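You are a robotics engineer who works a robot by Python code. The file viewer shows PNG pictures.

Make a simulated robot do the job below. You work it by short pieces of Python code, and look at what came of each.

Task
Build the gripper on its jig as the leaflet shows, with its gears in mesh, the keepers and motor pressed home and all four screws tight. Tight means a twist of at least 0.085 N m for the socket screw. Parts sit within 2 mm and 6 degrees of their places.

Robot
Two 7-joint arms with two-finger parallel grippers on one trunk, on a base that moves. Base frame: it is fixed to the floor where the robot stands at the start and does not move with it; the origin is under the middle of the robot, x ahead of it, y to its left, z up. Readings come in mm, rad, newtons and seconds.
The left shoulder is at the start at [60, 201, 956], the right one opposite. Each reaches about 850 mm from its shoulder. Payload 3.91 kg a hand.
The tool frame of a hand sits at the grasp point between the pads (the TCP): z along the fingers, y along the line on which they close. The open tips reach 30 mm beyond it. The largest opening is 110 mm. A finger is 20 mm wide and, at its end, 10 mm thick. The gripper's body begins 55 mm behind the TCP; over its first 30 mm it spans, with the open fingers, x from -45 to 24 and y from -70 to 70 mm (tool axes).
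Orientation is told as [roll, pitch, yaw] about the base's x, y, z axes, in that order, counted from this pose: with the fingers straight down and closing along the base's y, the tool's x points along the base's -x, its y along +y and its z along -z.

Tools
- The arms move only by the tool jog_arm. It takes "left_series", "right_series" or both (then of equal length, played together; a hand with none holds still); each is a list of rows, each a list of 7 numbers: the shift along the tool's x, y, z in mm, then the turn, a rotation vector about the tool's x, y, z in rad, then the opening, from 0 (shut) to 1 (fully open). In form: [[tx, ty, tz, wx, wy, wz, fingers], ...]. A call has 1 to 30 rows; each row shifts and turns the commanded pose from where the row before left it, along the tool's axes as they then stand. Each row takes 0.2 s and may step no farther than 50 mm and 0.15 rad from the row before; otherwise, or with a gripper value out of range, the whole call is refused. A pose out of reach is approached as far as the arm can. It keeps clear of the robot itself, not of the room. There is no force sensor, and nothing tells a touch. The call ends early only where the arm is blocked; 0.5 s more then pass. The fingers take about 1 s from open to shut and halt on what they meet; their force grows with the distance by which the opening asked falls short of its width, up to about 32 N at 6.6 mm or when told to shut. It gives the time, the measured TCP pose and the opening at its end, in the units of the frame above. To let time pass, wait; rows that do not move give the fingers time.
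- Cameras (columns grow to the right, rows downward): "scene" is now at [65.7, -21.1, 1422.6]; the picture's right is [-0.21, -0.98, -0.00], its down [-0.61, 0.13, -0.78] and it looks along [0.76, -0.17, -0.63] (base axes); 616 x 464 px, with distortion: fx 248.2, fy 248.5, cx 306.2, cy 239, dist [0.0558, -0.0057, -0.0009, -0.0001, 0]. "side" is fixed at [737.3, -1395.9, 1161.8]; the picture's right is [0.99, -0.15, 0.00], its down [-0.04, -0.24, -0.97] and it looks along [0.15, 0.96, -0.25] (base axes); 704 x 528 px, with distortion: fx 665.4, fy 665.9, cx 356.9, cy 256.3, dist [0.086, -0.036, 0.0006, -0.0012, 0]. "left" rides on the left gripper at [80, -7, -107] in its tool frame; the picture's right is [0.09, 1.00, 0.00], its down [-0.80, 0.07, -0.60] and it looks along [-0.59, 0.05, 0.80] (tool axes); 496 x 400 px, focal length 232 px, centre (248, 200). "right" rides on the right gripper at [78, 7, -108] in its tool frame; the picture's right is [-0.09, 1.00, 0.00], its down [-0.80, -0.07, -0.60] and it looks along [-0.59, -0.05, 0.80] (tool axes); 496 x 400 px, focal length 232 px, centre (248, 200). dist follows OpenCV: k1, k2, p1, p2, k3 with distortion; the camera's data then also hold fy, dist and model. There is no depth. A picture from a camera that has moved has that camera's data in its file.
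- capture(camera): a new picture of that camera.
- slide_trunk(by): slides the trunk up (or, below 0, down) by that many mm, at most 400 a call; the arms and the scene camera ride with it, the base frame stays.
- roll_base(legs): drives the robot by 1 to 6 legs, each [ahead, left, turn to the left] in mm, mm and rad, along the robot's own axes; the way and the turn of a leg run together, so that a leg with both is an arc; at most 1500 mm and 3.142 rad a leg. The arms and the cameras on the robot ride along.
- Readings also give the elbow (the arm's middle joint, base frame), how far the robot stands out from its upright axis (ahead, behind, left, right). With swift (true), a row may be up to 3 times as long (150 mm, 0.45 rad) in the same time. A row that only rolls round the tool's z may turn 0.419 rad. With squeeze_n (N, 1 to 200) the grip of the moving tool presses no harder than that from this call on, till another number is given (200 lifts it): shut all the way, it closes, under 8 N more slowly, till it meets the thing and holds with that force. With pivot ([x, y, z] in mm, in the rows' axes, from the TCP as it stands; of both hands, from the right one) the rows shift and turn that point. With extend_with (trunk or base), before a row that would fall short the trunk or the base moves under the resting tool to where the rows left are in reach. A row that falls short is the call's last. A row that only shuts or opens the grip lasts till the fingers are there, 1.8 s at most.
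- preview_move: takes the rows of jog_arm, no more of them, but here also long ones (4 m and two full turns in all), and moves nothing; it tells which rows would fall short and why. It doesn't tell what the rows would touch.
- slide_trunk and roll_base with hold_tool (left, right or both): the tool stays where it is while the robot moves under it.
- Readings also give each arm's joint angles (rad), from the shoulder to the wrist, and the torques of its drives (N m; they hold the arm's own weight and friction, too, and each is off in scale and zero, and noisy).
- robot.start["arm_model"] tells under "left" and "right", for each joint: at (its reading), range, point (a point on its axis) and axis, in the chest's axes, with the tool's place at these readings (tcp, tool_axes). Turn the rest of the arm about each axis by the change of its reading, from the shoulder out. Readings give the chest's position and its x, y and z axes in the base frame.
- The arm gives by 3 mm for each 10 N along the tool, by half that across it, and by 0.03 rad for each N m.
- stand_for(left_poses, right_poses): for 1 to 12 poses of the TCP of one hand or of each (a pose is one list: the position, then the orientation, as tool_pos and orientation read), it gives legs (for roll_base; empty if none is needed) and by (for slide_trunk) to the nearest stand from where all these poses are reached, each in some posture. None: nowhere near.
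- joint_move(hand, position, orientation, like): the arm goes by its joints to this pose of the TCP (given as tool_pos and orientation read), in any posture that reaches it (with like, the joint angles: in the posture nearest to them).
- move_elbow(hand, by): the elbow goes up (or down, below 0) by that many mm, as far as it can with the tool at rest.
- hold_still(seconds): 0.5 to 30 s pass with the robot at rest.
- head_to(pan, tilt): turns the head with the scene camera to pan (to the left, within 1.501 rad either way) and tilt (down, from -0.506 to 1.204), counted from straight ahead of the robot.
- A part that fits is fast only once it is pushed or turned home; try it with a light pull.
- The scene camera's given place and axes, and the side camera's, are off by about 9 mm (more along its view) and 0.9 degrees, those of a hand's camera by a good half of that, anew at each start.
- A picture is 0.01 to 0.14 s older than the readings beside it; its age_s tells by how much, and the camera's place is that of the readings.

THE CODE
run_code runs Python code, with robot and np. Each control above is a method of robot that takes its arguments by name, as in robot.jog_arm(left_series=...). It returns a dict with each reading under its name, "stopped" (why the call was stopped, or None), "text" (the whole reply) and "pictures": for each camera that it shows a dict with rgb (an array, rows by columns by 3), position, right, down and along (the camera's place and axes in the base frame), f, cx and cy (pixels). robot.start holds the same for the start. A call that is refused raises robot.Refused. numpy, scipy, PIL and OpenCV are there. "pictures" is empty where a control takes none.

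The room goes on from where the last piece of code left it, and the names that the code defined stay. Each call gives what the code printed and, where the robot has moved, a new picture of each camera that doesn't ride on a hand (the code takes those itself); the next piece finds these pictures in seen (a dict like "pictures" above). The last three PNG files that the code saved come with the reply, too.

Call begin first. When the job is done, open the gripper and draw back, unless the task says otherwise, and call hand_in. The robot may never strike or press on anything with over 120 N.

Request:
begin()

```text
The code runs in /workdir/runs/start0.
time_s: 0.0
left_tool_pos: [455.4, 231.6, 1083.4]
left_orientation: [0.0, 0.002, -0.001]
left_width: 110.0
left_joint angles: [-0.185, 0.271, 0.038, 1.306, -0.353, 1.641, 0.211]
left_joint torques: [-3.24, -8.56, 2.33, -6.23, -0.02, 0.02, 0.0]
left_elbow: [149.2, 297.6, 1267.2]
right_tool_pos: [342.3, -464.2, 1027.0]
right_orientation: [0.001, 0.002, 0.001]
right_width: 110.1
right_joint angles: [0.525, 0.023, 0.031, 1.511, -0.311, 1.442, -0.48]
right_joint torques: [-2.34, -9.69, 1.75, -5.87, 0.02, 0.05, -0.04]
right_elbow: [67.1, -317.8, 1270.9]
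trunk travel left (down, up): [-400.0, 190.0]
robot x, y, heading: [-0.6, -0.7, -0.004]
stands out: [500.0, 287.0, 365.0, 534.0]
chest position: [2.4, -1.3, 956.4]
chest axes: [[1.0, 0.0, -0.0014], [0.0, 1.0, 0.0004], [0.0014, -0.0004, 1.0]]
head pan, tilt: [-0.215, 0.674]
at 0 s; pictures: scene, side
```

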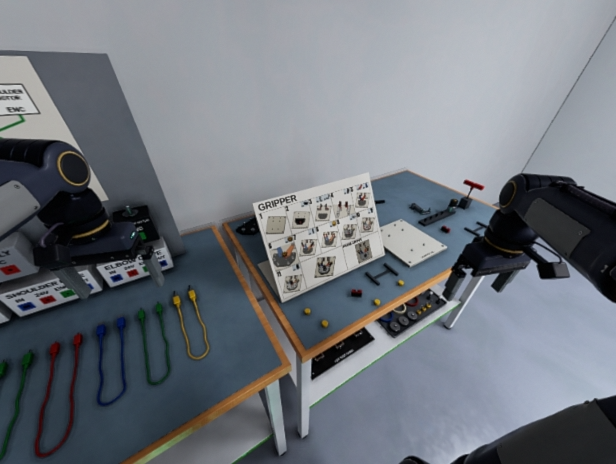

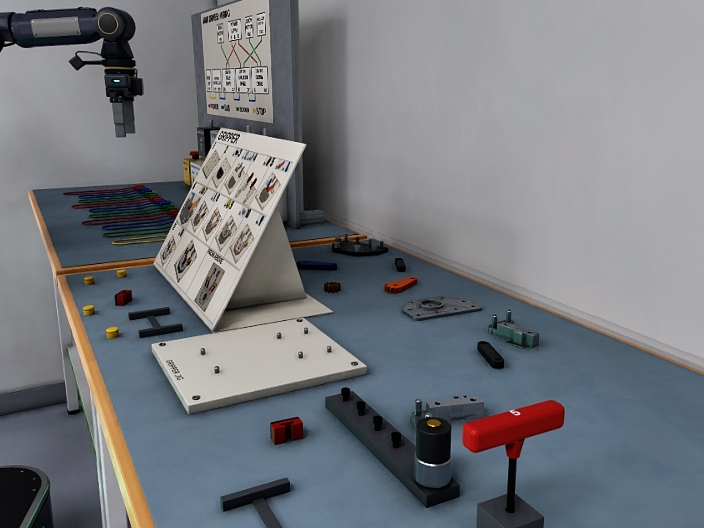

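```python
import json, time
from PIL import Image
s=robot.start
for k,v in s.items():
    if k!='pictures': print(k, v)
for k,v in s['pictures'].items():
    print(k, {kk:(vv if kk!='rgb' else vv.shape) for kk,vv in v.items()})
def save(p,name,scale=2,crop=None):
    im=Image.fromarray(p['rgb'] if isinstance(p,dict) else p)
    if crop: im=im.crop(crop)
    im=im.resize((int(im.width*scale),int(im.height*scale)),Image.LANCZOS)
    im.save(name)
save(s['pictures']['scene'],'a.png',4,(220,150,540,360))
save(s['pictures']['side'],'b.png',2)
r=robot.capture(camera='right')
print(r['text'])
save(r['pictures']['right'],'c.png',2)
```

```text
stopped None
text time_s: 0.0
left_tool_pos: [455.4, 231.6, 1083.4]
left_orientation: [0.0, 0.002, -0.001]
left_width: 110.0
left_joint angles: [-0.185, 0.271, 0.038, 1.306, -0.353, 1.641, 0.211]
left_joint torques: [-3.24, -8.56, 2.33, -6.23, -0.02, 0.02, 0.0]
left_elbow: [149.2, 297.6, 1267.2]
right_tool_pos: [342.3, -464.2, 1027.0]
right_orientation: [0.001, 0.002, 0.001]
right_width: 110.1
right_joint angles: [0.525, 0.023, 0.031, 1.511, -0.311, 1.442, -0.48]
right_joint torques: [-2.34, -9.69, 1.75, -5.87, 0.02, 0.05, -0.04]
right_elbow: [67.1, -317.8, 1270.9]
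trunk travel left (down, up): [-400.0, 190.0]
robot x, y, heading: [-0.6, -0.7, -0.004]
stands out: [500.0, 287.0, 365.0, 534.0]
chest position: [2.4, -1.3, 956.4]
chest axes: [[1.0, 0.0, -0.0014], [0.0, 1.0, 0.0004], [0.0014, -0.0004, 1.0]]
head pan, tilt: [-0.215, 0.674]
time_s 0.0
left_tool_pos [455.4, 231.6, 1083.4]
left_orientation [0.0, 0.002, -0.001]
left_width 110.0
left_joint angles [-0.185, 0.271, 0.038, 1.306, -0.353, 1.641, 0.211]
left_joint torques [-3.24, -8.56, 2.33, -6.23, -0.02, 0.02, 0.0]
left_elbow [149.2, 297.6, 1267.2]
right_tool_pos [342.3, -464.2, 1027.0]
right_orientation [0.001, 0.002, 0.001]
right_width 110.1
right_joint angles [0.525, 0.023, 0.031, 1.511, -0.311, 1.442, -0.48]
right_joint torques [-2.34, -9.69, 1.75, -5.87, 0.02, 0.05, -0.04]
right_elbow [67.1, -317.8, 1270.9]
trunk travel left (down, up) [-400.0, 190.0]
robot x, y, heading [-0.6, -0.7, -0.004]
stands out [500.0, 287.0, 365.0, 534.0]
chest position [2.4, -1.3, 956.4]
chest axes [[1.0, 0.0, -0.0014], [0.0, 1.0, 0.0004], [0.0014, -0.0004, 1.0]]
head pan, tilt [-0.215, 0.674]
arm_model {'left': {'at': [-0.185, 0.27088, 0.03822, 1.3062, -0.35221, 1.64009, 0.21101], 'range': [[-2.25147, 2.25147], [-1.46608, 2.05949], [-2.56563, 2.56563], [0.03491, 2.6529], [-2.86234, 2.86234], [-2.00713, 2.00713], [-3.00197, 3.00197]], 'point': [[58.9, 146.6, -150.9], [58.7, 201.8, 0.2], [85.3, 230.7, 93.7], [147.2, 298.0, 311.9], [244.6, 277.1, 319.0], [451.5, 232.8, 334.1], [451.6, 232.8, 264.1]], 'axis': [[-0.0013, 0.3433, 0.9392], [0.1844, 0.9232, -0.3372], [-0.2618, -0.2845, -0.9222], [0.2205, 0.9127, -0.3442], [-0.9754, 0.2088, -0.071], [0.2094, 0.9778, -0.0001], [-0.0017, 0.0004, 1.0]], 'slides': [False, False, False, False, False, False, False], 'tcp': [451.9, 232.7, 129.1], 'tool_axes': [[-1.0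, 0.0, -0.0017], [0.0, 1.0, -0.0004], [0.0017, -0.0004, -1.0]]}, 'right': {'at': [0.52534, 0.02251, 0.03159, 1.51128, -0.3098, 1.44234, -0.47979], 'range': [[-2.25147, 2.25147], [-1.46608, 2.05949], [-2.56563, 2.56563], [0.03491, 2.6529], [-2.86234, 2.86234], [-2.00713, 2.00713], [-3.00197, 3.00197]], 'point': [[58.9, -145.9, -150.8], [58.7, -201.0, 0.4], [60.6, -236.8, 95.2], [64.9, -320.3, 316.6], [152.7, -366.0, 304.0], [339.4, -463.2, 277.2], [339.6, -463.2, 207.2]], 'axis': [[0.0013, 0.3425, -0.9395], [0.5012, 0.8128, 0.297], [0.0182, -0.353, 0.9355], [0.4736, 0.827, 0.3029], [0.8801, -0.4578, -0.1263], [0.4615, 0.8871, 0.0004], [0.0018, -0.0005, -1.0]], 'slides': [False, False, False, False, False, False, False], 'tcp': [339.8, -463.2, 72.2], 'tool_axes': [[-1.0, -0.0001, -0.0018], [-0.0001, 1.0, -0.0005], [0.0018, -0.0005, -1.0]]}}
scene {'position': array([  65.7,  -21.1, 1422.6]), 'right': array([-2.135e-01, -9.769e-01, -1.000e-04]), 'down': array([-0.6108,  0.1336, -0.7804]), 'along': array([ 0.7625, -0.1666, -0.6252]), 'f': 248.2, 'cx': 306.2, 'cy': 239.0, 'fy': 248.5, 'dist': array([ 0.0558, -0.0057, -0.0009, -0.0001,  0.    ]), 'model': 'radial', 'age_s': 0.038, 'rgb': (464, 616, 3)}
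right {'position': array([ 264.9, -456.5, 1135.4]), 'right': array([ 0.0882,  0.9961, -0.0012]), 'down': array([ 0.8016, -0.0703,  0.5937]), 'along': array([ 0.5913, -0.0534, -0.8047]), 'f': 232.1, 'cx': 248.0, 'cy': 200.0, 'age_s': 0.049, 'rgb': (400, 496, 3)}
left {'position': array([ 375.6,  222.7, 1191. ]), 'right': array([-8.690e-02,  9.962e-01,  7.000e-04]), 'down': array([0.8008, 0.0694, 0.5949]), 'along': array([ 0.5926,  0.0522, -0.8038]), 'f': 232.1, 'cx': 248.0, 'cy': 200.0, 'age_s': 0.019, 'rgb': (400, 496, 3)}
side {'position': array([  737.3, -1395.9,  1161.8]), 'right': array([ 0.9886, -0.1506,  0.    ]), 'down': array([-0.037 , -0.2427, -0.9694]), 'along': array([ 0.146 ,  0.9583, -0.2455]), 'f': 665.4, 'cx': 356.9, 'cy': 256.3, 'fy': 665.9, 'dist': array([ 0.086 , -0.036 ,  0.0006, -0.0012,  0.    ]), 'model': 'radial', 'age_s': 0.038, 'rgb': (528, 704, 3)}
taken
at 0 s; pictures: a.png, b.png, c.png
```

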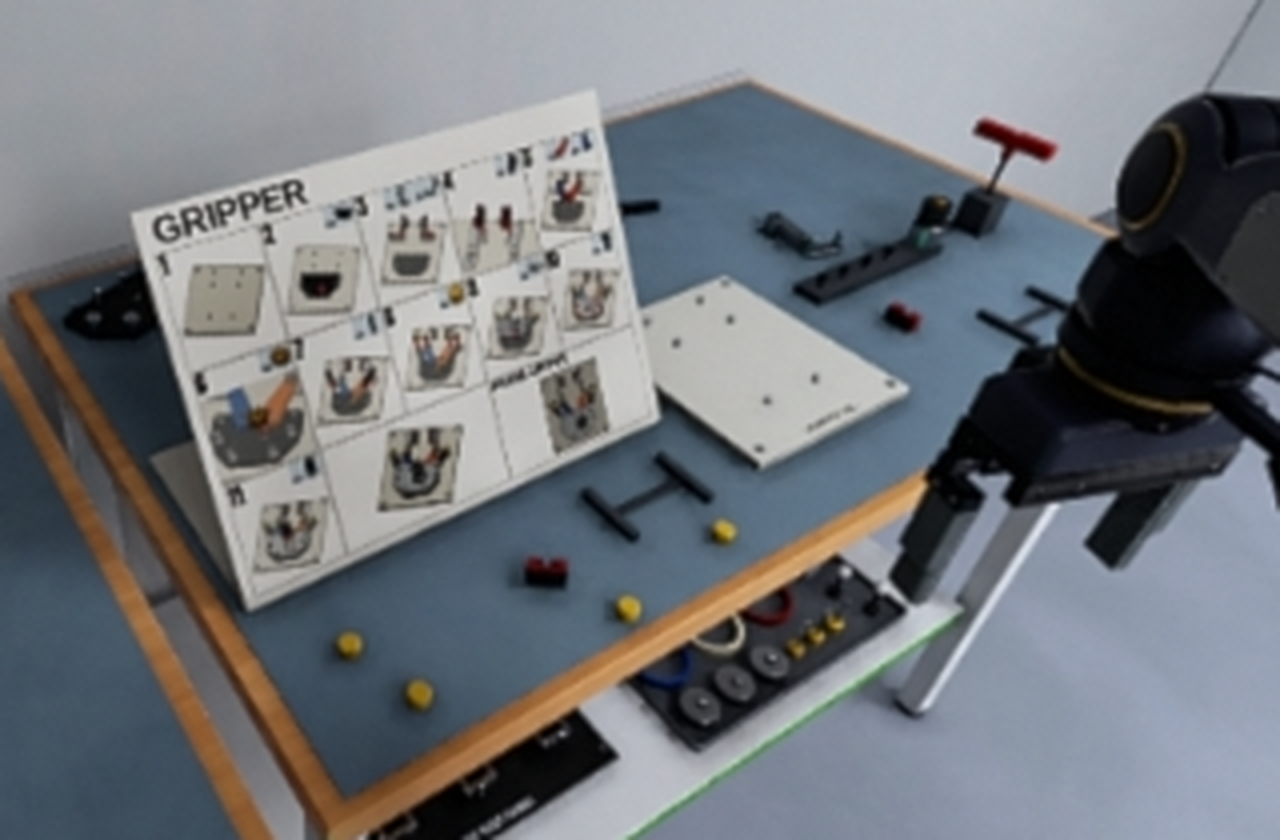

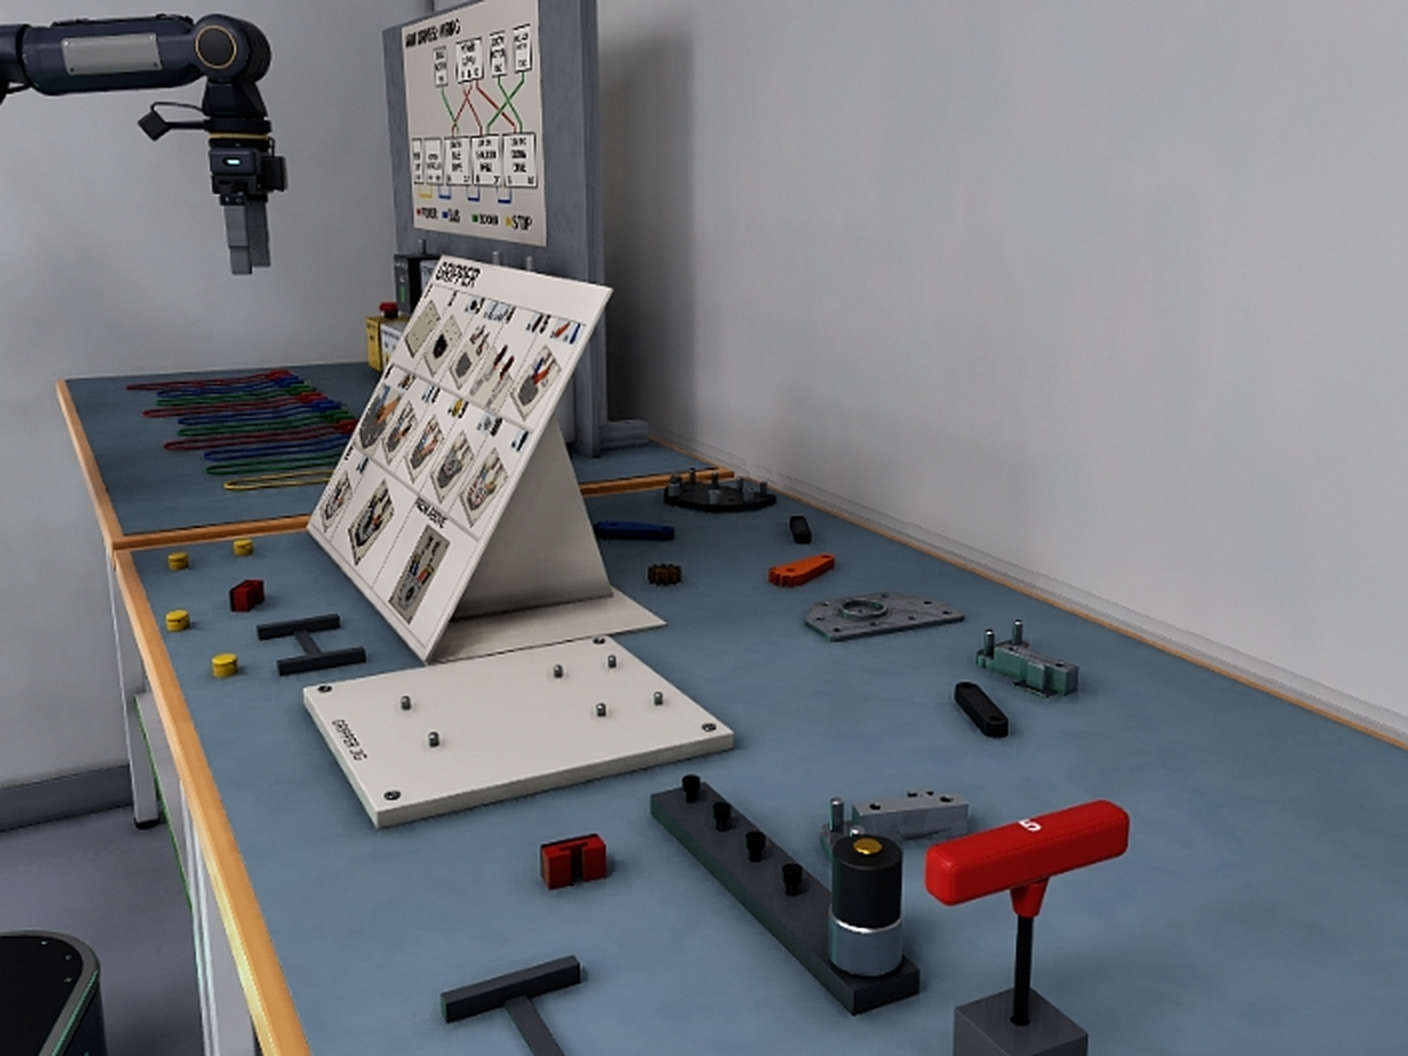

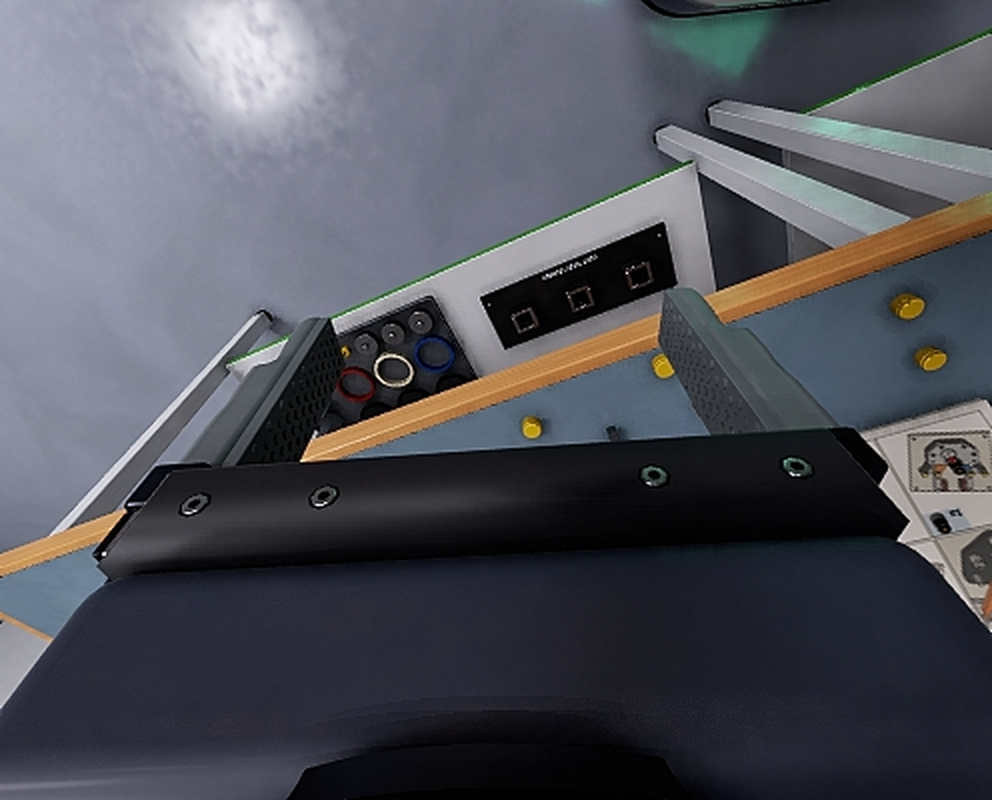

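```python
import cv2
from scipy.spatial.transform import Rotation as Rot
from scipy.optimize import least_squares
np.set_printoptions(precision=3,suppress=True,linewidth=160)
def Kd(p):
    K=np.array([[p['f'],0,p['cx']],[0,p.get('fy',p['f']),p['cy']],[0,0,1.]])
    d=np.array(p['dist'],float) if 'dist' in p else np.zeros(5)
    return K,d
def Rc(p): return np.array([p['right'],p['down'],p['along']],float).T
def ray(p,u,v):
    K,d=Kd(p)
    x=cv2.undistortPoints(np.array([[[u,v]]],float),K,d)[0,0]
    r=Rc(p)@np.array([x[0],x[1],1]); return np.array(p['position'],float), r/np.linalg.norm(r)
def proj(p,P):
    K,d=Kd(p); P=np.atleast_2d(np.array(P,float))
    X=(P-p['position'])@Rc(p)
    return cv2.projectPoints(X,np.zeros(3),np.zeros(3),K,d)[0][:,0]
def onz(p,u,v,z):
    o,r=ray(p,u,v); return o+r*(z-o[2])/r[2]
def tri(obs):
    A=np.zeros((3,3));b=np.zeros(3);rs=[]
    for p,u,v in obs:
        o,r=ray(p,u,v);M=np.eye(3)-np.outer(r,r);A+=M;b+=M@o;rs.append((o,M))
    X=np.linalg.solve(A,b)
    return X,[round(float(np.linalg.norm(M@(X-o))),2) for o,M in rs]
sc=s['pictures']['scene'];sd=s['pictures']['side']
f=lambda x,y:(220+x/4-.375,150+y/4-.375)
pts={'k1':(f(349,645),(121.5,273.5)),'k2':(f(419,694),(89,280.5)),'k3':(f(628,608),(89,310)),'k4':(f(724,531),(112.5,332)),
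'jigFL':(f(759,466),(152,344)),'jigFR':(f(908,387),(189,407)),'jigBR':(f(725,278),(367,366)),
'leafTL':(f(133,213),(221,127.5)),'leafTR':(f(595,91),(306,144)),'leafBL':(f(249,608),(153,264)),'leafBR':(f(660,420),(214,330)),'corner':(f(330,835),(57,276)),'key':(f(1015,138),(513,418)),'motor':(f(937,200),(433,423))}
for k,(a,b) in pts.items(): print(k,*tri([(sc,*a),(sd,*b)]))
```

```text
k1 [ 481.864 -114.323  817.604] [0.73, 0.73]
k2 [ 433.294 -152.758  817.419] [1.23, 1.23]
k3 [ 470.661 -323.134  815.986] [1.11, 1.11]
k4 [ 525.591 -430.122  814.986] [0.52, 0.52]
jigFL [ 587.489 -494.752  816.295] [1.63, 1.63]
jigFR [ 654.746 -685.741  812.683] [0.29, 0.29]
jigBR [ 865.407 -615.892  812.589] [5.81, 5.81]
leafTL [ 672.186   -5.29  1079.622] [3.06, 3.06]
leafTR [ 809.919 -399.018 1074.016] [7.18, 7.18]
leafBL [529.584 -48.992 817.018] [0.53, 0.53]
leafBR [ 666.183 -443.376  811.396] [3.48, 3.48]
corner [358.254 -75.392 807.477] [1.22, 1.22]
key [ 917.628 -960.62   914.237] [7.82, 7.82]
motor [ 884.965 -863.84   864.123] [4.6, 4.6]
at 0 s; pictures: none, as the robot has not moved
```

```python
th=0.334
def tb(P): 
    d=np.array(P[:2])-np.array([358,-75.]); return np.array([d[0]*np.cos(th)+d[1]*np.sin(th), -d[0]*np.sin(th)+d[1]*np.cos(th)])
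for k,(u,v,z) in dict(base=(360,249,810),blue=(318,266,810),link1=(400,265,812),pinion=(332,287,812),orange=(402,286,810),cover=(442,308,808),finger1=(515,335,815),link2=(491,354,812),finger2=(452,408,815),pad1=(287,430,812),pad2=(123,297,812),T1=(155,322,808),T2=(256,495,808),screw1=(345,392,825),motor=(433,480,815),jigFL=(152,344,815),jigFR=(189,407,815),jigBR=(367,366,815),jigBL=(304,318,815),edge=(150,528,805),back=(704,373,805),back2=(367,237,805)).items():
    P=onz(sd,u,v,z); print(k,P,tb(P))
print(tb([0,0]))
r=robot.head_to(pan=-0.5,tilt=1.2)
print(r['text']); print(r['pictures'].keys())
```

```text
base [963.49   42.408 810.   ] [610.519 -87.575]
blue [856.14  -90.174 810.   ] [ 465.637 -177.637]
link1 [1021.224 -114.937  812.   ] [ 613.481 -255.151]
pinion [ 866.676 -247.362  812.   ] [ 424.061 -329.593]
orange [ 994.813 -253.817  810.   ] [ 543.001 -377.699]
cover [1034.555 -380.417  808.   ] [ 539.044 -510.331]
finger1 [1099.493 -533.107  815.   ] [ 550.338 -675.87 ]
link2 [1043.659 -589.063  812.   ] [ 479.246 -710.431]
finger2 [ 944.759 -738.156  815.   ] [ 336.935 -818.863]
pad1 [ 760.818 -754.042  812.   ] [ 157.951 -773.57 ]
pad2 [ 507.421 -249.98   812.   ] [  83.801 -214.294]
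T1 [ 576.357 -376.959  808.   ] [ 107.3   -356.855]
T2 [ 728.312 -857.922  808.   ] [  93.187 -861.054]
screw1 [ 829.386 -701.621  825.   ] [ 239.915 -746.525]
motor [ 887.409 -870.303  815.   ] [ 239.433 -924.907]
jigFL [ 587.957 -488.867  815.   ] [  81.573 -466.381]
jigFR [ 655.503 -690.095  815.   ] [  79.419 -678.633]
jigBR [ 870.028 -611.006  815.   ] [ 308.016 -674.241]
jigBL [ 803.648 -415.216  815.   ] [ 309.49 -467.51]
edge [ 641.643 -884.491  805.   ] [   2.597 -857.743]
back [1296.332 -668.257  805.   ] [ 691.994 -868.081]
back2 [1003.302  184.643  805.   ] [694.759  33.749]
[-313.63   188.217]
time_s: 1.4
left_tool_pos: [455.5, 231.4, 1083.8]
left_orientation: [0.0, 0.002, -0.001]
left_width: 110.0
left_joint angles: [-0.185, 0.272, 0.038, 1.304, -0.353, 1.642, 0.211]
left_joint torques: [-3.39, -8.5, 2.38, -6.42, 0.02, 0.0, 0.01]
left_elbow: [149.2, 297.6, 1267.2]
right_tool_pos: [342.4, -464.4, 1027.3]
right_orientation: [0.001, 0.002, 0.001]
right_width: 110.1
right_joint angles: [0.525, 0.023, 0.031, 1.51, -0.311, 1.445, -0.48]
right_joint torques: [-2.22, -9.85, 1.93, -5.93, 0.0, 0.03, -0.04]
right_elbow: [67.1, -317.8, 1270.9]
trunk travel left (down, up): [-400.0, 190.0]
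robot x, y, heading: [-0.6, -0.7, -0.004]
stands out: [500.0, 287.0, 365.0, 534.0]
chest position: [2.4, -1.3, 956.4]
chest axes: [[1.0, 0.0, -0.0013], [0.0, 1.0, 0.0004], [0.0013, -0.0004, 1.0]]
head pan, tilt: [-0.499, 1.199]
dict_keys([])
at 1 s; pictures: scene, side
```

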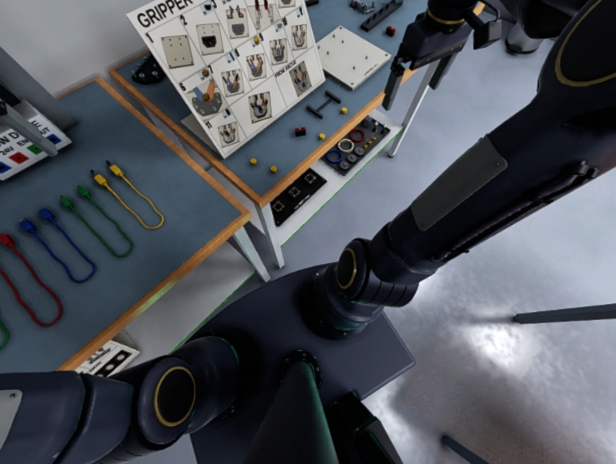

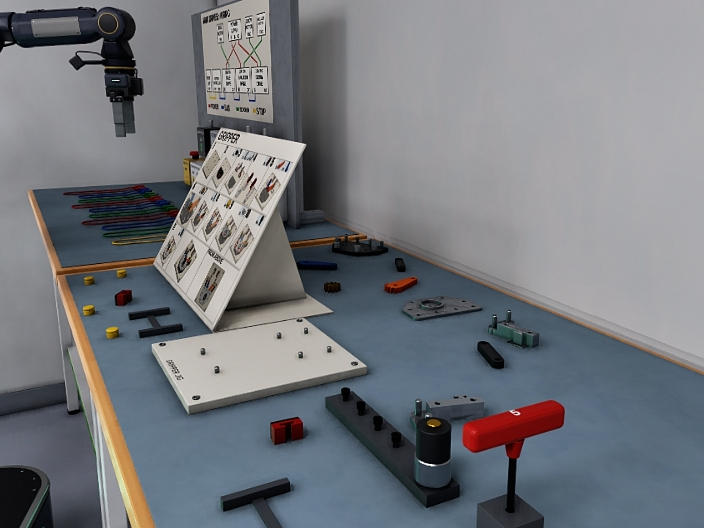

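```python
ims=[]
for pan,tilt in [(-1.45,0.75),(-0.9,0.6),(1.3,0.8),(0.3,0.7)]:
    robot.head_to(pan=pan,tilt=tilt)
    ims.append(robot.capture(camera='scene')['pictures']['scene'])
look0=ims
save(ims[0],'a.png',2);save(ims[1],'b.png',2)
Image.fromarray(np.hstack([ims[2]['rgb'],ims[3]['rgb']])).save('c.png')
```

```text
at 8 s; pictures: scene, side, a.png, b.png, c.png
```

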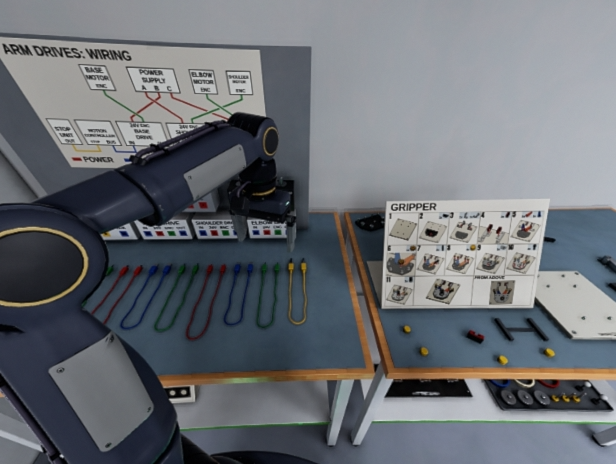

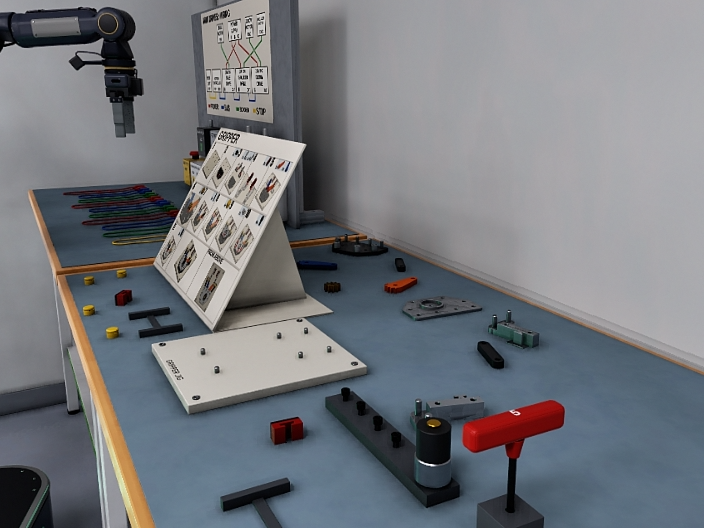

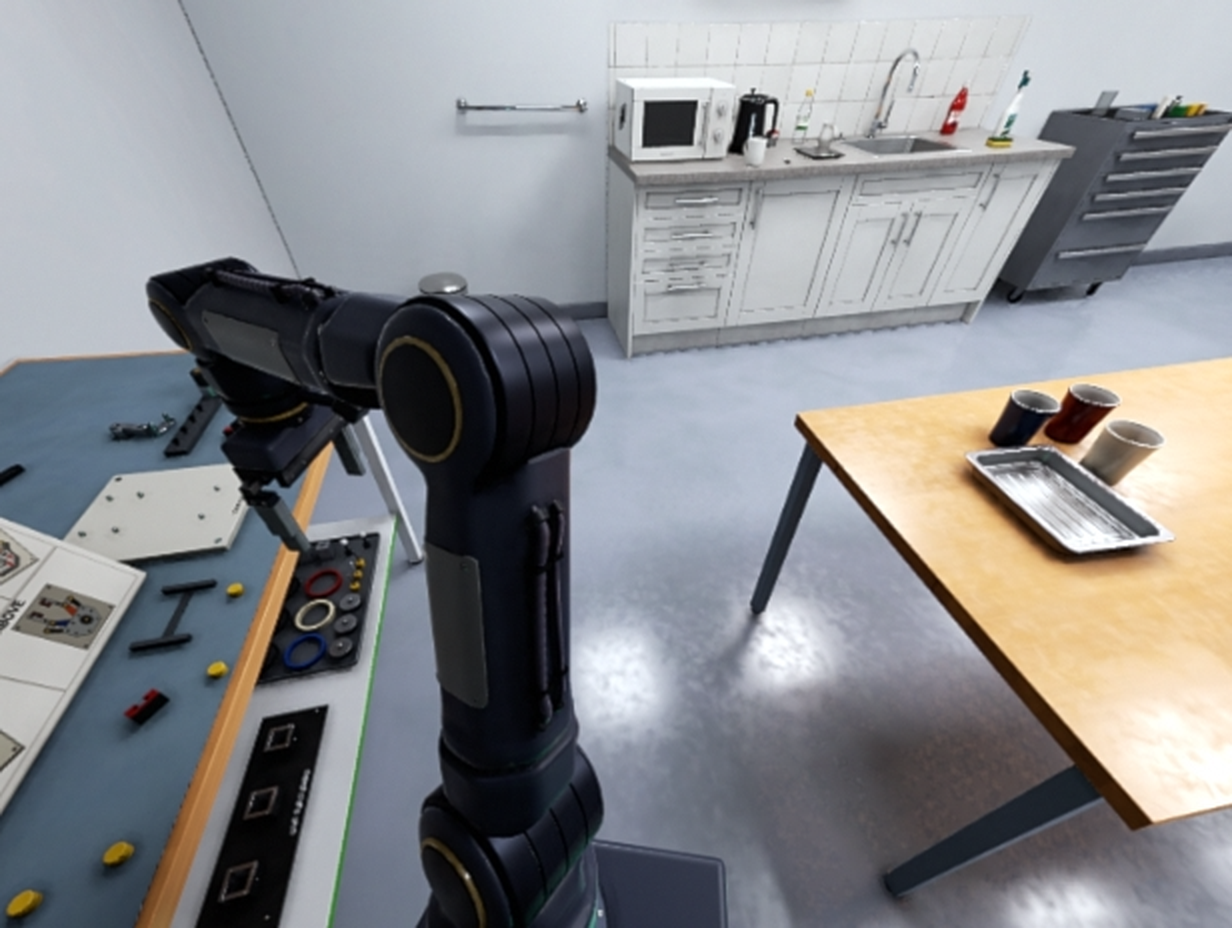

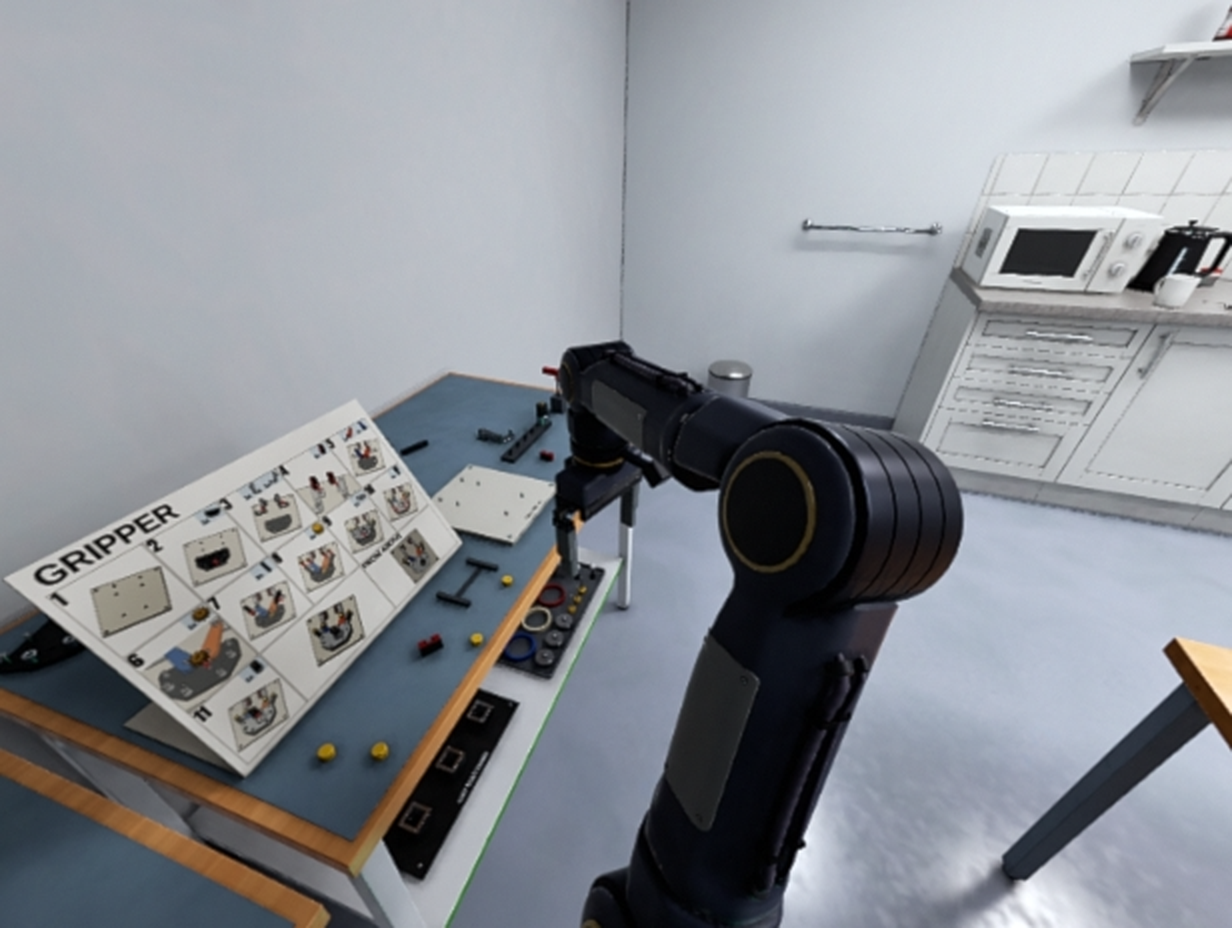

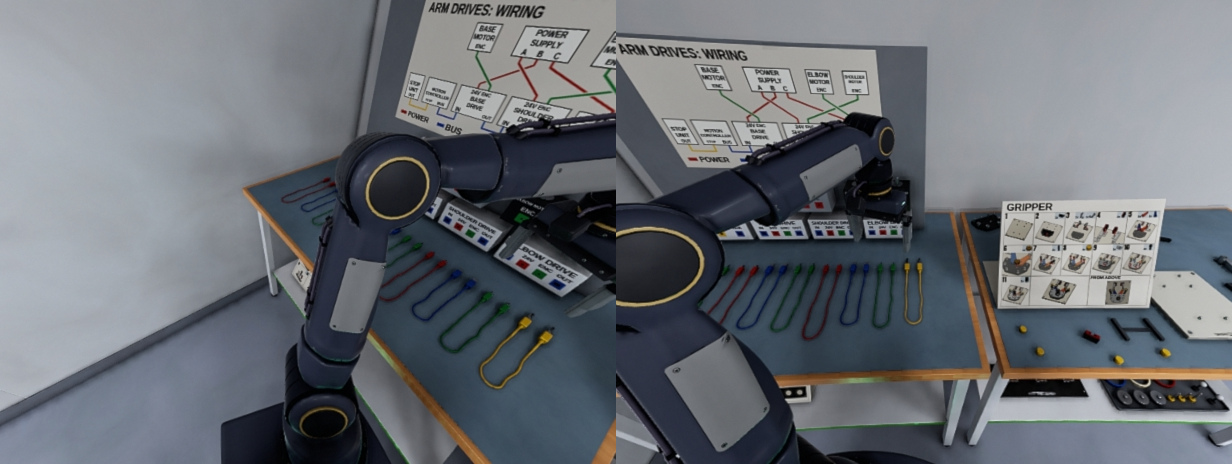

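```python
p=look0[0]
for k,(u,v,z) in dict(leg1=(759,612,0),leg2=(895,895,0),c1=(797,415,750),c2=(1133,828,750),bleg=(416,562,0),bcorner=(15,360,805)).items():
    P=onz(p,u/2,v/2,z); print(k,P,tb(P))
p=look0[3]
for k,(u,v,z) in dict(leg1=(356,445,0),leg2=(331,444,0),c1=(383,380,805),c2=(616,381,805),c3=(345,209,805)).items():
    P=onz(p,u,v,z); print(k,P,tb(P))
print(tri([(look0[3],356,445),(sc,303,436)]))
# base seen in right hand camera
pr=s['pictures']['right']
for z in (100,200,300): print(z,onz(pr,335,8,z),onz(pr,400,3,z))
save(pr,'a.png',3,(250,0,496,150))
robot.head_to(pan=0.0,tilt=1.2)
pp=robot.capture(camera='scene')['pictures']['scene'];save(pp,'b.png',2)
```

```text
leg1 [ -383.132 -1023.729     0.   ] [-1011.192  -653.339]
leg2 [-597.867 -365.06     0.   ] [-998.133   39.326]
c1 [ -321.19  -1052.953   750.   ] [-962.254 -701.255]
c2 [-557.078 -316.242  750.   ] [-943.595   72.074]
bleg [  792.105 -1083.678     0.   ] [   79.446 -1095.247]
bcorner [1413.904 -957.556  805.   ] [  708.23  -1179.936]
leg1 [392.667 -98.945   0.   ] [ 24.901 -33.987]
leg2 [362.721   6.513   0.   ] [31.182 75.46 ]
c1 [336.248 -70.125 805.   ] [-18.951  11.737]
c2 [ 496.818 -548.081  805.   ] [ -23.941 -492.446]
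c3 [1008.105  137.927  805.   ] [683.982 -11.96 ]
(array([298.939, -61.928, 427.777]), [5.65, 5.65])
100 [ 233.951 -154.468  100.   ] [240.138  64.287 100.   ]
200 [ 236.94  -183.639  200.   ] [242.53   13.989 200.   ]
300 [ 239.929 -212.809  300.   ] [244.921 -36.309 300.   ]
at 10 s; pictures: scene, side, a.png, b.png
```

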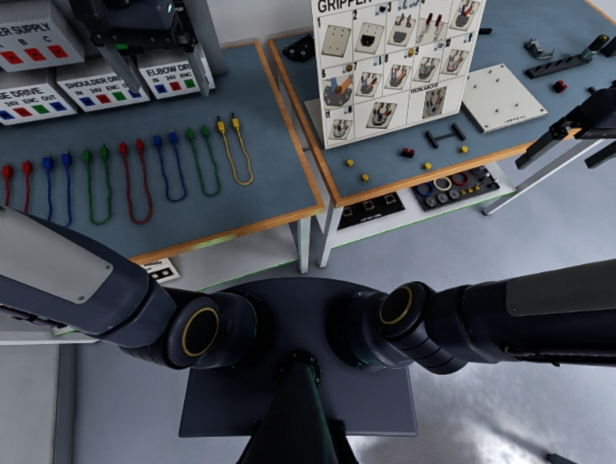

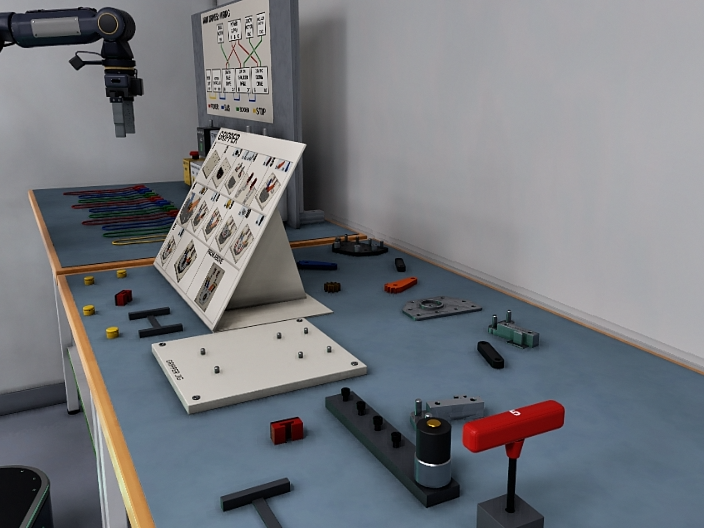

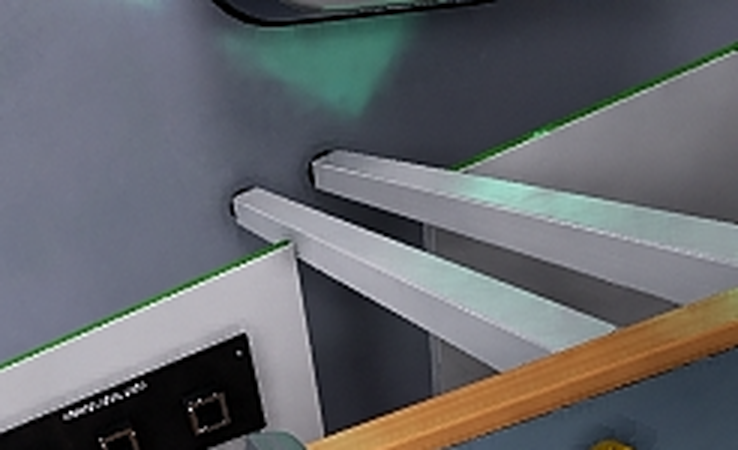

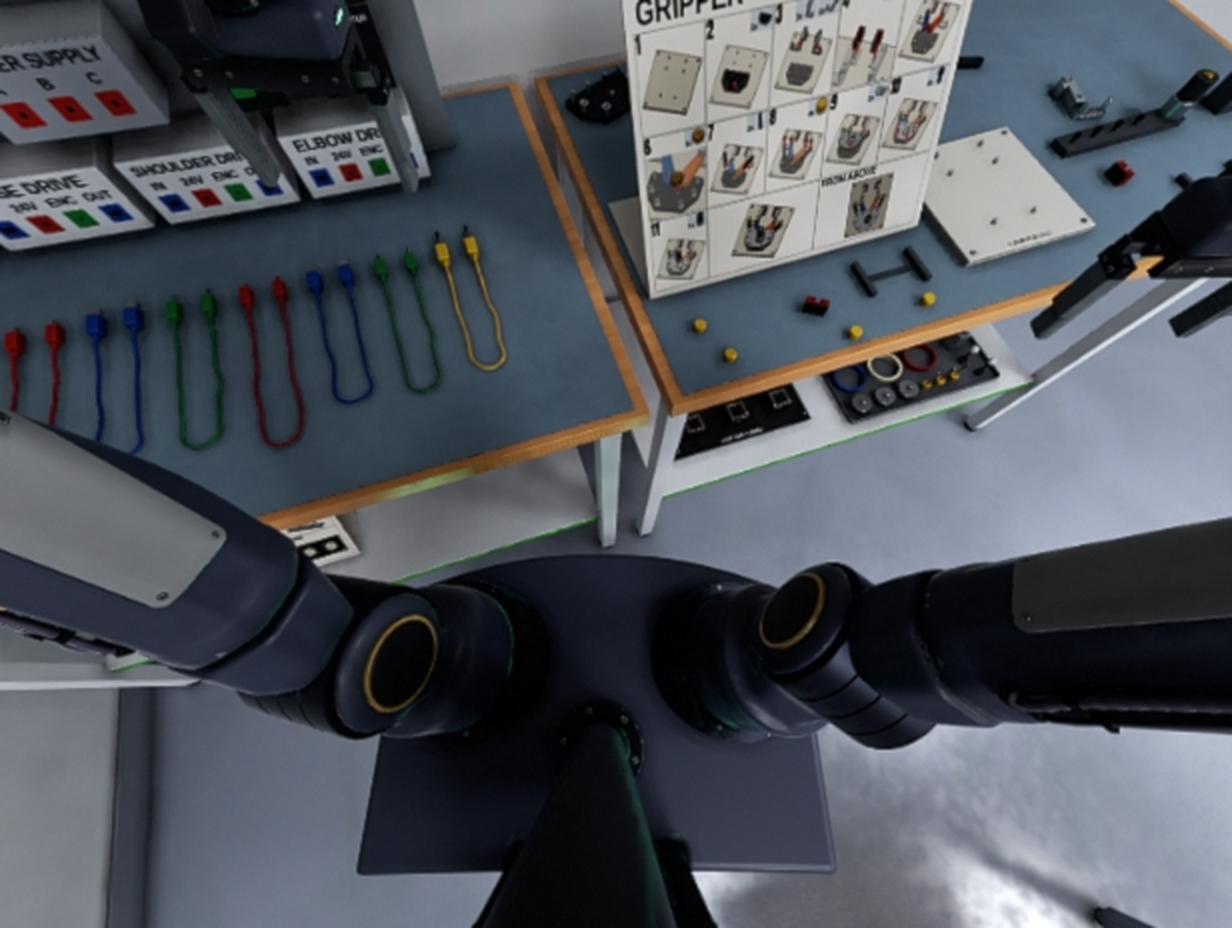

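```python
R0=np.diag([-1.,1,-1])
ST={}
def upd(r):
    for k,v in r.items():
        if k not in('pictures','text'): ST[k]=v
    if r.get('stopped'): print('STOPPED:',r['stopped'])
    return r
def o2R(o): return Rot.from_euler('xyz',o).as_matrix()@R0
def R2o(R): return Rot.from_matrix(R@R0.T).as_euler('xyz')
def pose(h): return np.array(ST[h+'_tool_pos'],float), o2R(ST[h+'_orientation'])
Rz=lambda a:Rot.from_euler('z',a).as_matrix()
Ry=lambda a:Rot.from_euler('y',a).as_matrix()
Rx=lambda a:Rot.from_euler('x',a).as_matrix()
RB=Rz(th); OB=np.array([358,-75,0.])
def W(a,b=None,z=None):
    v=np.array(a,float) if b is None else np.array([a,b,z],float)
    return v@RB.T+OB
def B(P): return (np.array(P,float)-OB)@RB
def basepose():
    x,y,h=ST['robot x, y, heading']; q=B([x,y,0]); return np.array([q[0],q[1],h-th])
def drive(a,b,hd=0.0,**kw):
    x,y,h=ST['robot x, y, heading']; T=W(a,b,0); d=Rz(-h)@np.array([T[0]-x,T[1]-y,0]); dh=(hd+th-h+np.pi)%(2*np.pi)-np.pi
    if abs(dh)>1e-3:
        # arc: body velocity giving the chord
        k=(dh/2)/np.sin(dh/2); d=k*(Rz(-dh/2)@d)
    r=upd(robot.roll_base(legs=[[float(d[0]),float(d[1]),float(dh)]],**kw)); print('base',basepose()); return r
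upd(robot.hold_still(seconds=0.5))
print(basepose())
r=drive(-380,-100,0)
print(r['text'])
upd(robot.head_to(pan=0,tilt=0.8))
```

```text
[-314.426  187.752   -0.338]
base [-378.623  -96.088    0.005]
time_s: 12.7
left_tool_pos: [384.8, 77.8, 1083.8]
left_orientation: [0.002, 0.002, 0.338]
left_width: 110.0
left_joint angles: [-0.185, 0.271, 0.038, 1.307, -0.353, 1.641, 0.211]
left_joint torques: [-3.35, -8.22, 2.36, -6.44, -0.04, 0.04, 0.02]
left_elbow: [74.5, 39.9, 1266.5]
right_tool_pos: [510.5, -615.7, 1026.2]
right_orientation: [0.0, 0.003, 0.339]
right_width: 110.1
right_joint angles: [0.525, 0.024, 0.031, 1.51, -0.309, 1.445, -0.48]
right_joint torques: [-2.18, -9.75, 1.77, -6.01, 0.02, 0.02, -0.06]
right_elbow: [201.7, -572.6, 1272.7]
trunk travel left (down, up): [-400.0, 190.0]
robot x, y, heading: [31.8, -289.9, 0.339]
stands out: [500.0, 287.0, 365.0, 535.0]
chest position: [34.7, -290.3, 955.1]
chest axes: [[0.9432, 0.3322, -0.0014], [-0.3322, 0.9432, 0.0006], [0.0015, -0.0001, 1.0]]
head pan, tilt: [0.002, 1.199]
at 14 s; pictures: scene, side
```

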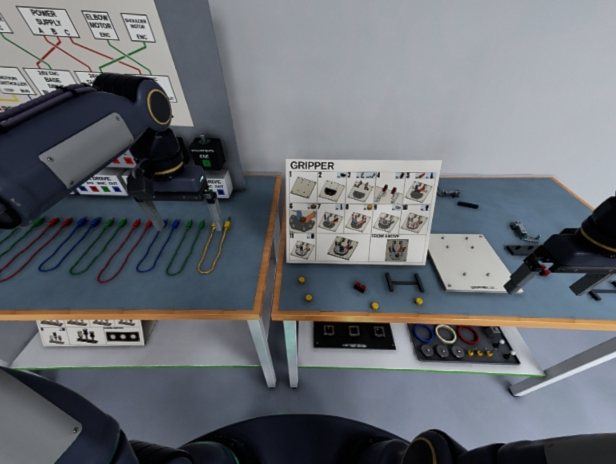

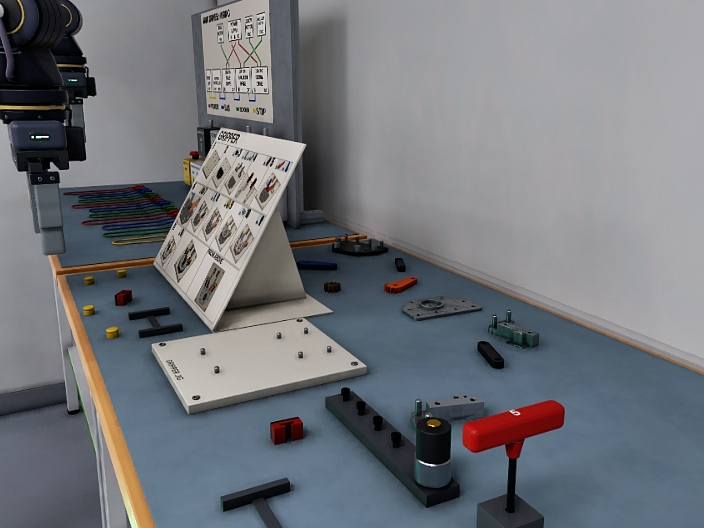

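```python
def bpose(h):
    p,R=pose(h); return B(p), RB.T@R
def ori(yaw=0,pitch=0,roll=0):
    # degrees, bench frame. pitch>0: fingers lean forward (away from the camera side)
    return Rz(np.radians(yaw))@Ry(-np.radians(pitch))@Rx(np.radians(roll))@R0
GR={'left':1.0,'right':1.0}
CMD={}
def mkrows(p0,R0_,p1,R1,g,step,rstep):
    rv=Rot.from_matrix(R0_.T@R1).as_rotvec()
    n=int(max(1,np.ceil(np.linalg.norm(p1-p0)/step-1e-9),np.ceil(np.linalg.norm(rv)/rstep-1e-9)))
    rows=[];R=R0_
    for i in range(n):
        rows.append([*map(float,R.T@(p1-p0)/n),*map(float,rv/n),float(g)])
        R=R@Rot.from_rotvec(rv/n).as_matrix()
    return rows
def jog(h,rows,**kw):
    r=None
    for i in range(0,len(rows),30):
        r=upd(robot.jog_arm(**{h+'_series':rows[i:i+30]},**kw))
        if r['stopped']: break
    return r
def show(h):
    p,R=bpose(h); e=Rot.from_matrix(R@R0.T).as_euler('ZYX',degrees=True)
    print(h,'p',p.round(2),'yaw,pitch,roll',np.array([e[0],-e[1],e[2]]).round(2),'w',ST[h+'_width'],'q',ST[h+'_joint angles'])
def goto(h,p,R=None,g=None,step=35,rstep=0.12,quiet=False,**kw):
    p0,Ra=bpose(h)
    if R is None: R=Ra
    if g is not None: GR[h]=g
    r=jog(h,mkrows(p0,Ra,np.array(p,float),R,GR[h],step,rstep),**kw)
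    if not quiet: show(h)
    return r
def prev(h,p,R):
    p0,Ra=bpose(h)
    r=robot.preview_move(**{h+'_series':mkrows(p0,Ra,np.array(p,float),R,GR[h],100,0.3)})
    print(r['text'].split('time_s')[0][:900]); return r
ALL=[]
def cap(h):
    r=robot.capture(camera=h); p=dict(r['pictures'][h])
    p['position']=B(p['position'])
    for k in('right','down','along'): p[k]=np.array(p[k])@RB
    p['cam']=h
    if h in('left','right'): p['tp'],p['tR']=bpose(h); p['w']=ST[h+'_width']; p['q']=ST[h+'_joint angles']
    p['id']=len(ALL); ALL.append(p)
    return p
show('right');show('left')
print(robot.capture(camera='right').keys())
r=prev('right',[150,-350,1020],ori(0,42))
print(r.keys())
```

```text
right p [ -33.24 -560.37 1026.4 ] yaw,pitch,roll [ 0.29 -0.17 -0.11] w 110.1 q [0.525, 0.023, 0.031, 1.51, -0.311, 1.445, -0.48]
left p [  75.45  135.98 1083.7 ] yaw,pitch,roll [ 0.23 -0.11  0.06] w 110.0 q [-0.185, 0.271, 0.038, 1.307, -0.353, 1.641, 0.211]
dict_keys(['stopped', 'text', 'taken', 'pictures'])
every row is in reach
dict_keys(['stopped', 'text', 'every row is in reach', 'pictures'])
at 14 s; pictures: scene, side
```

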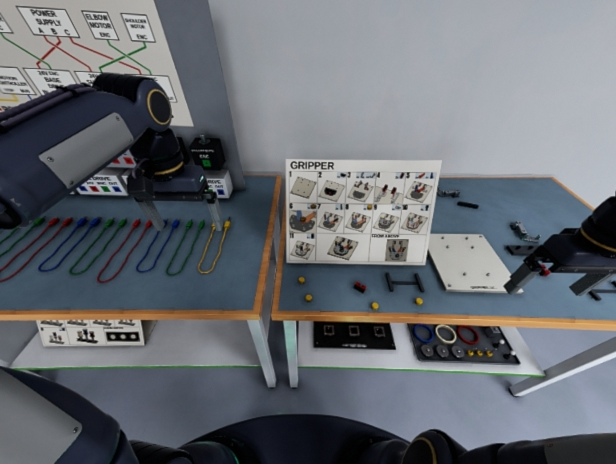

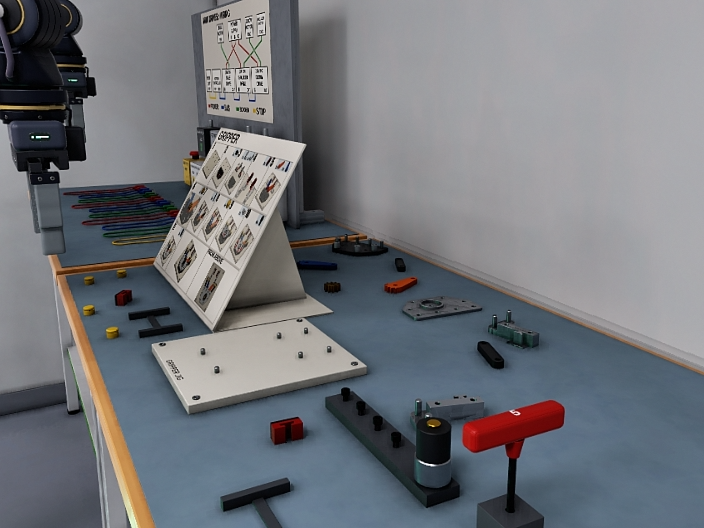

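```python
goto('right',[150,-300,1020],ori(0,42))
p=cap('right'); save(np.rot90(p['rgb'],2),'a.png',3,(0,150,496,400))
```

```text
right p [ 148.9  -301.47 1021.4 ] yaw,pitch,roll [-0.17 42.23 -0.  ] w 110.1 q [0.075, 0.155, 0.325, 1.843, -0.874, 0.623, 0.693]
at 17 s; pictures: scene, side, a.png
```

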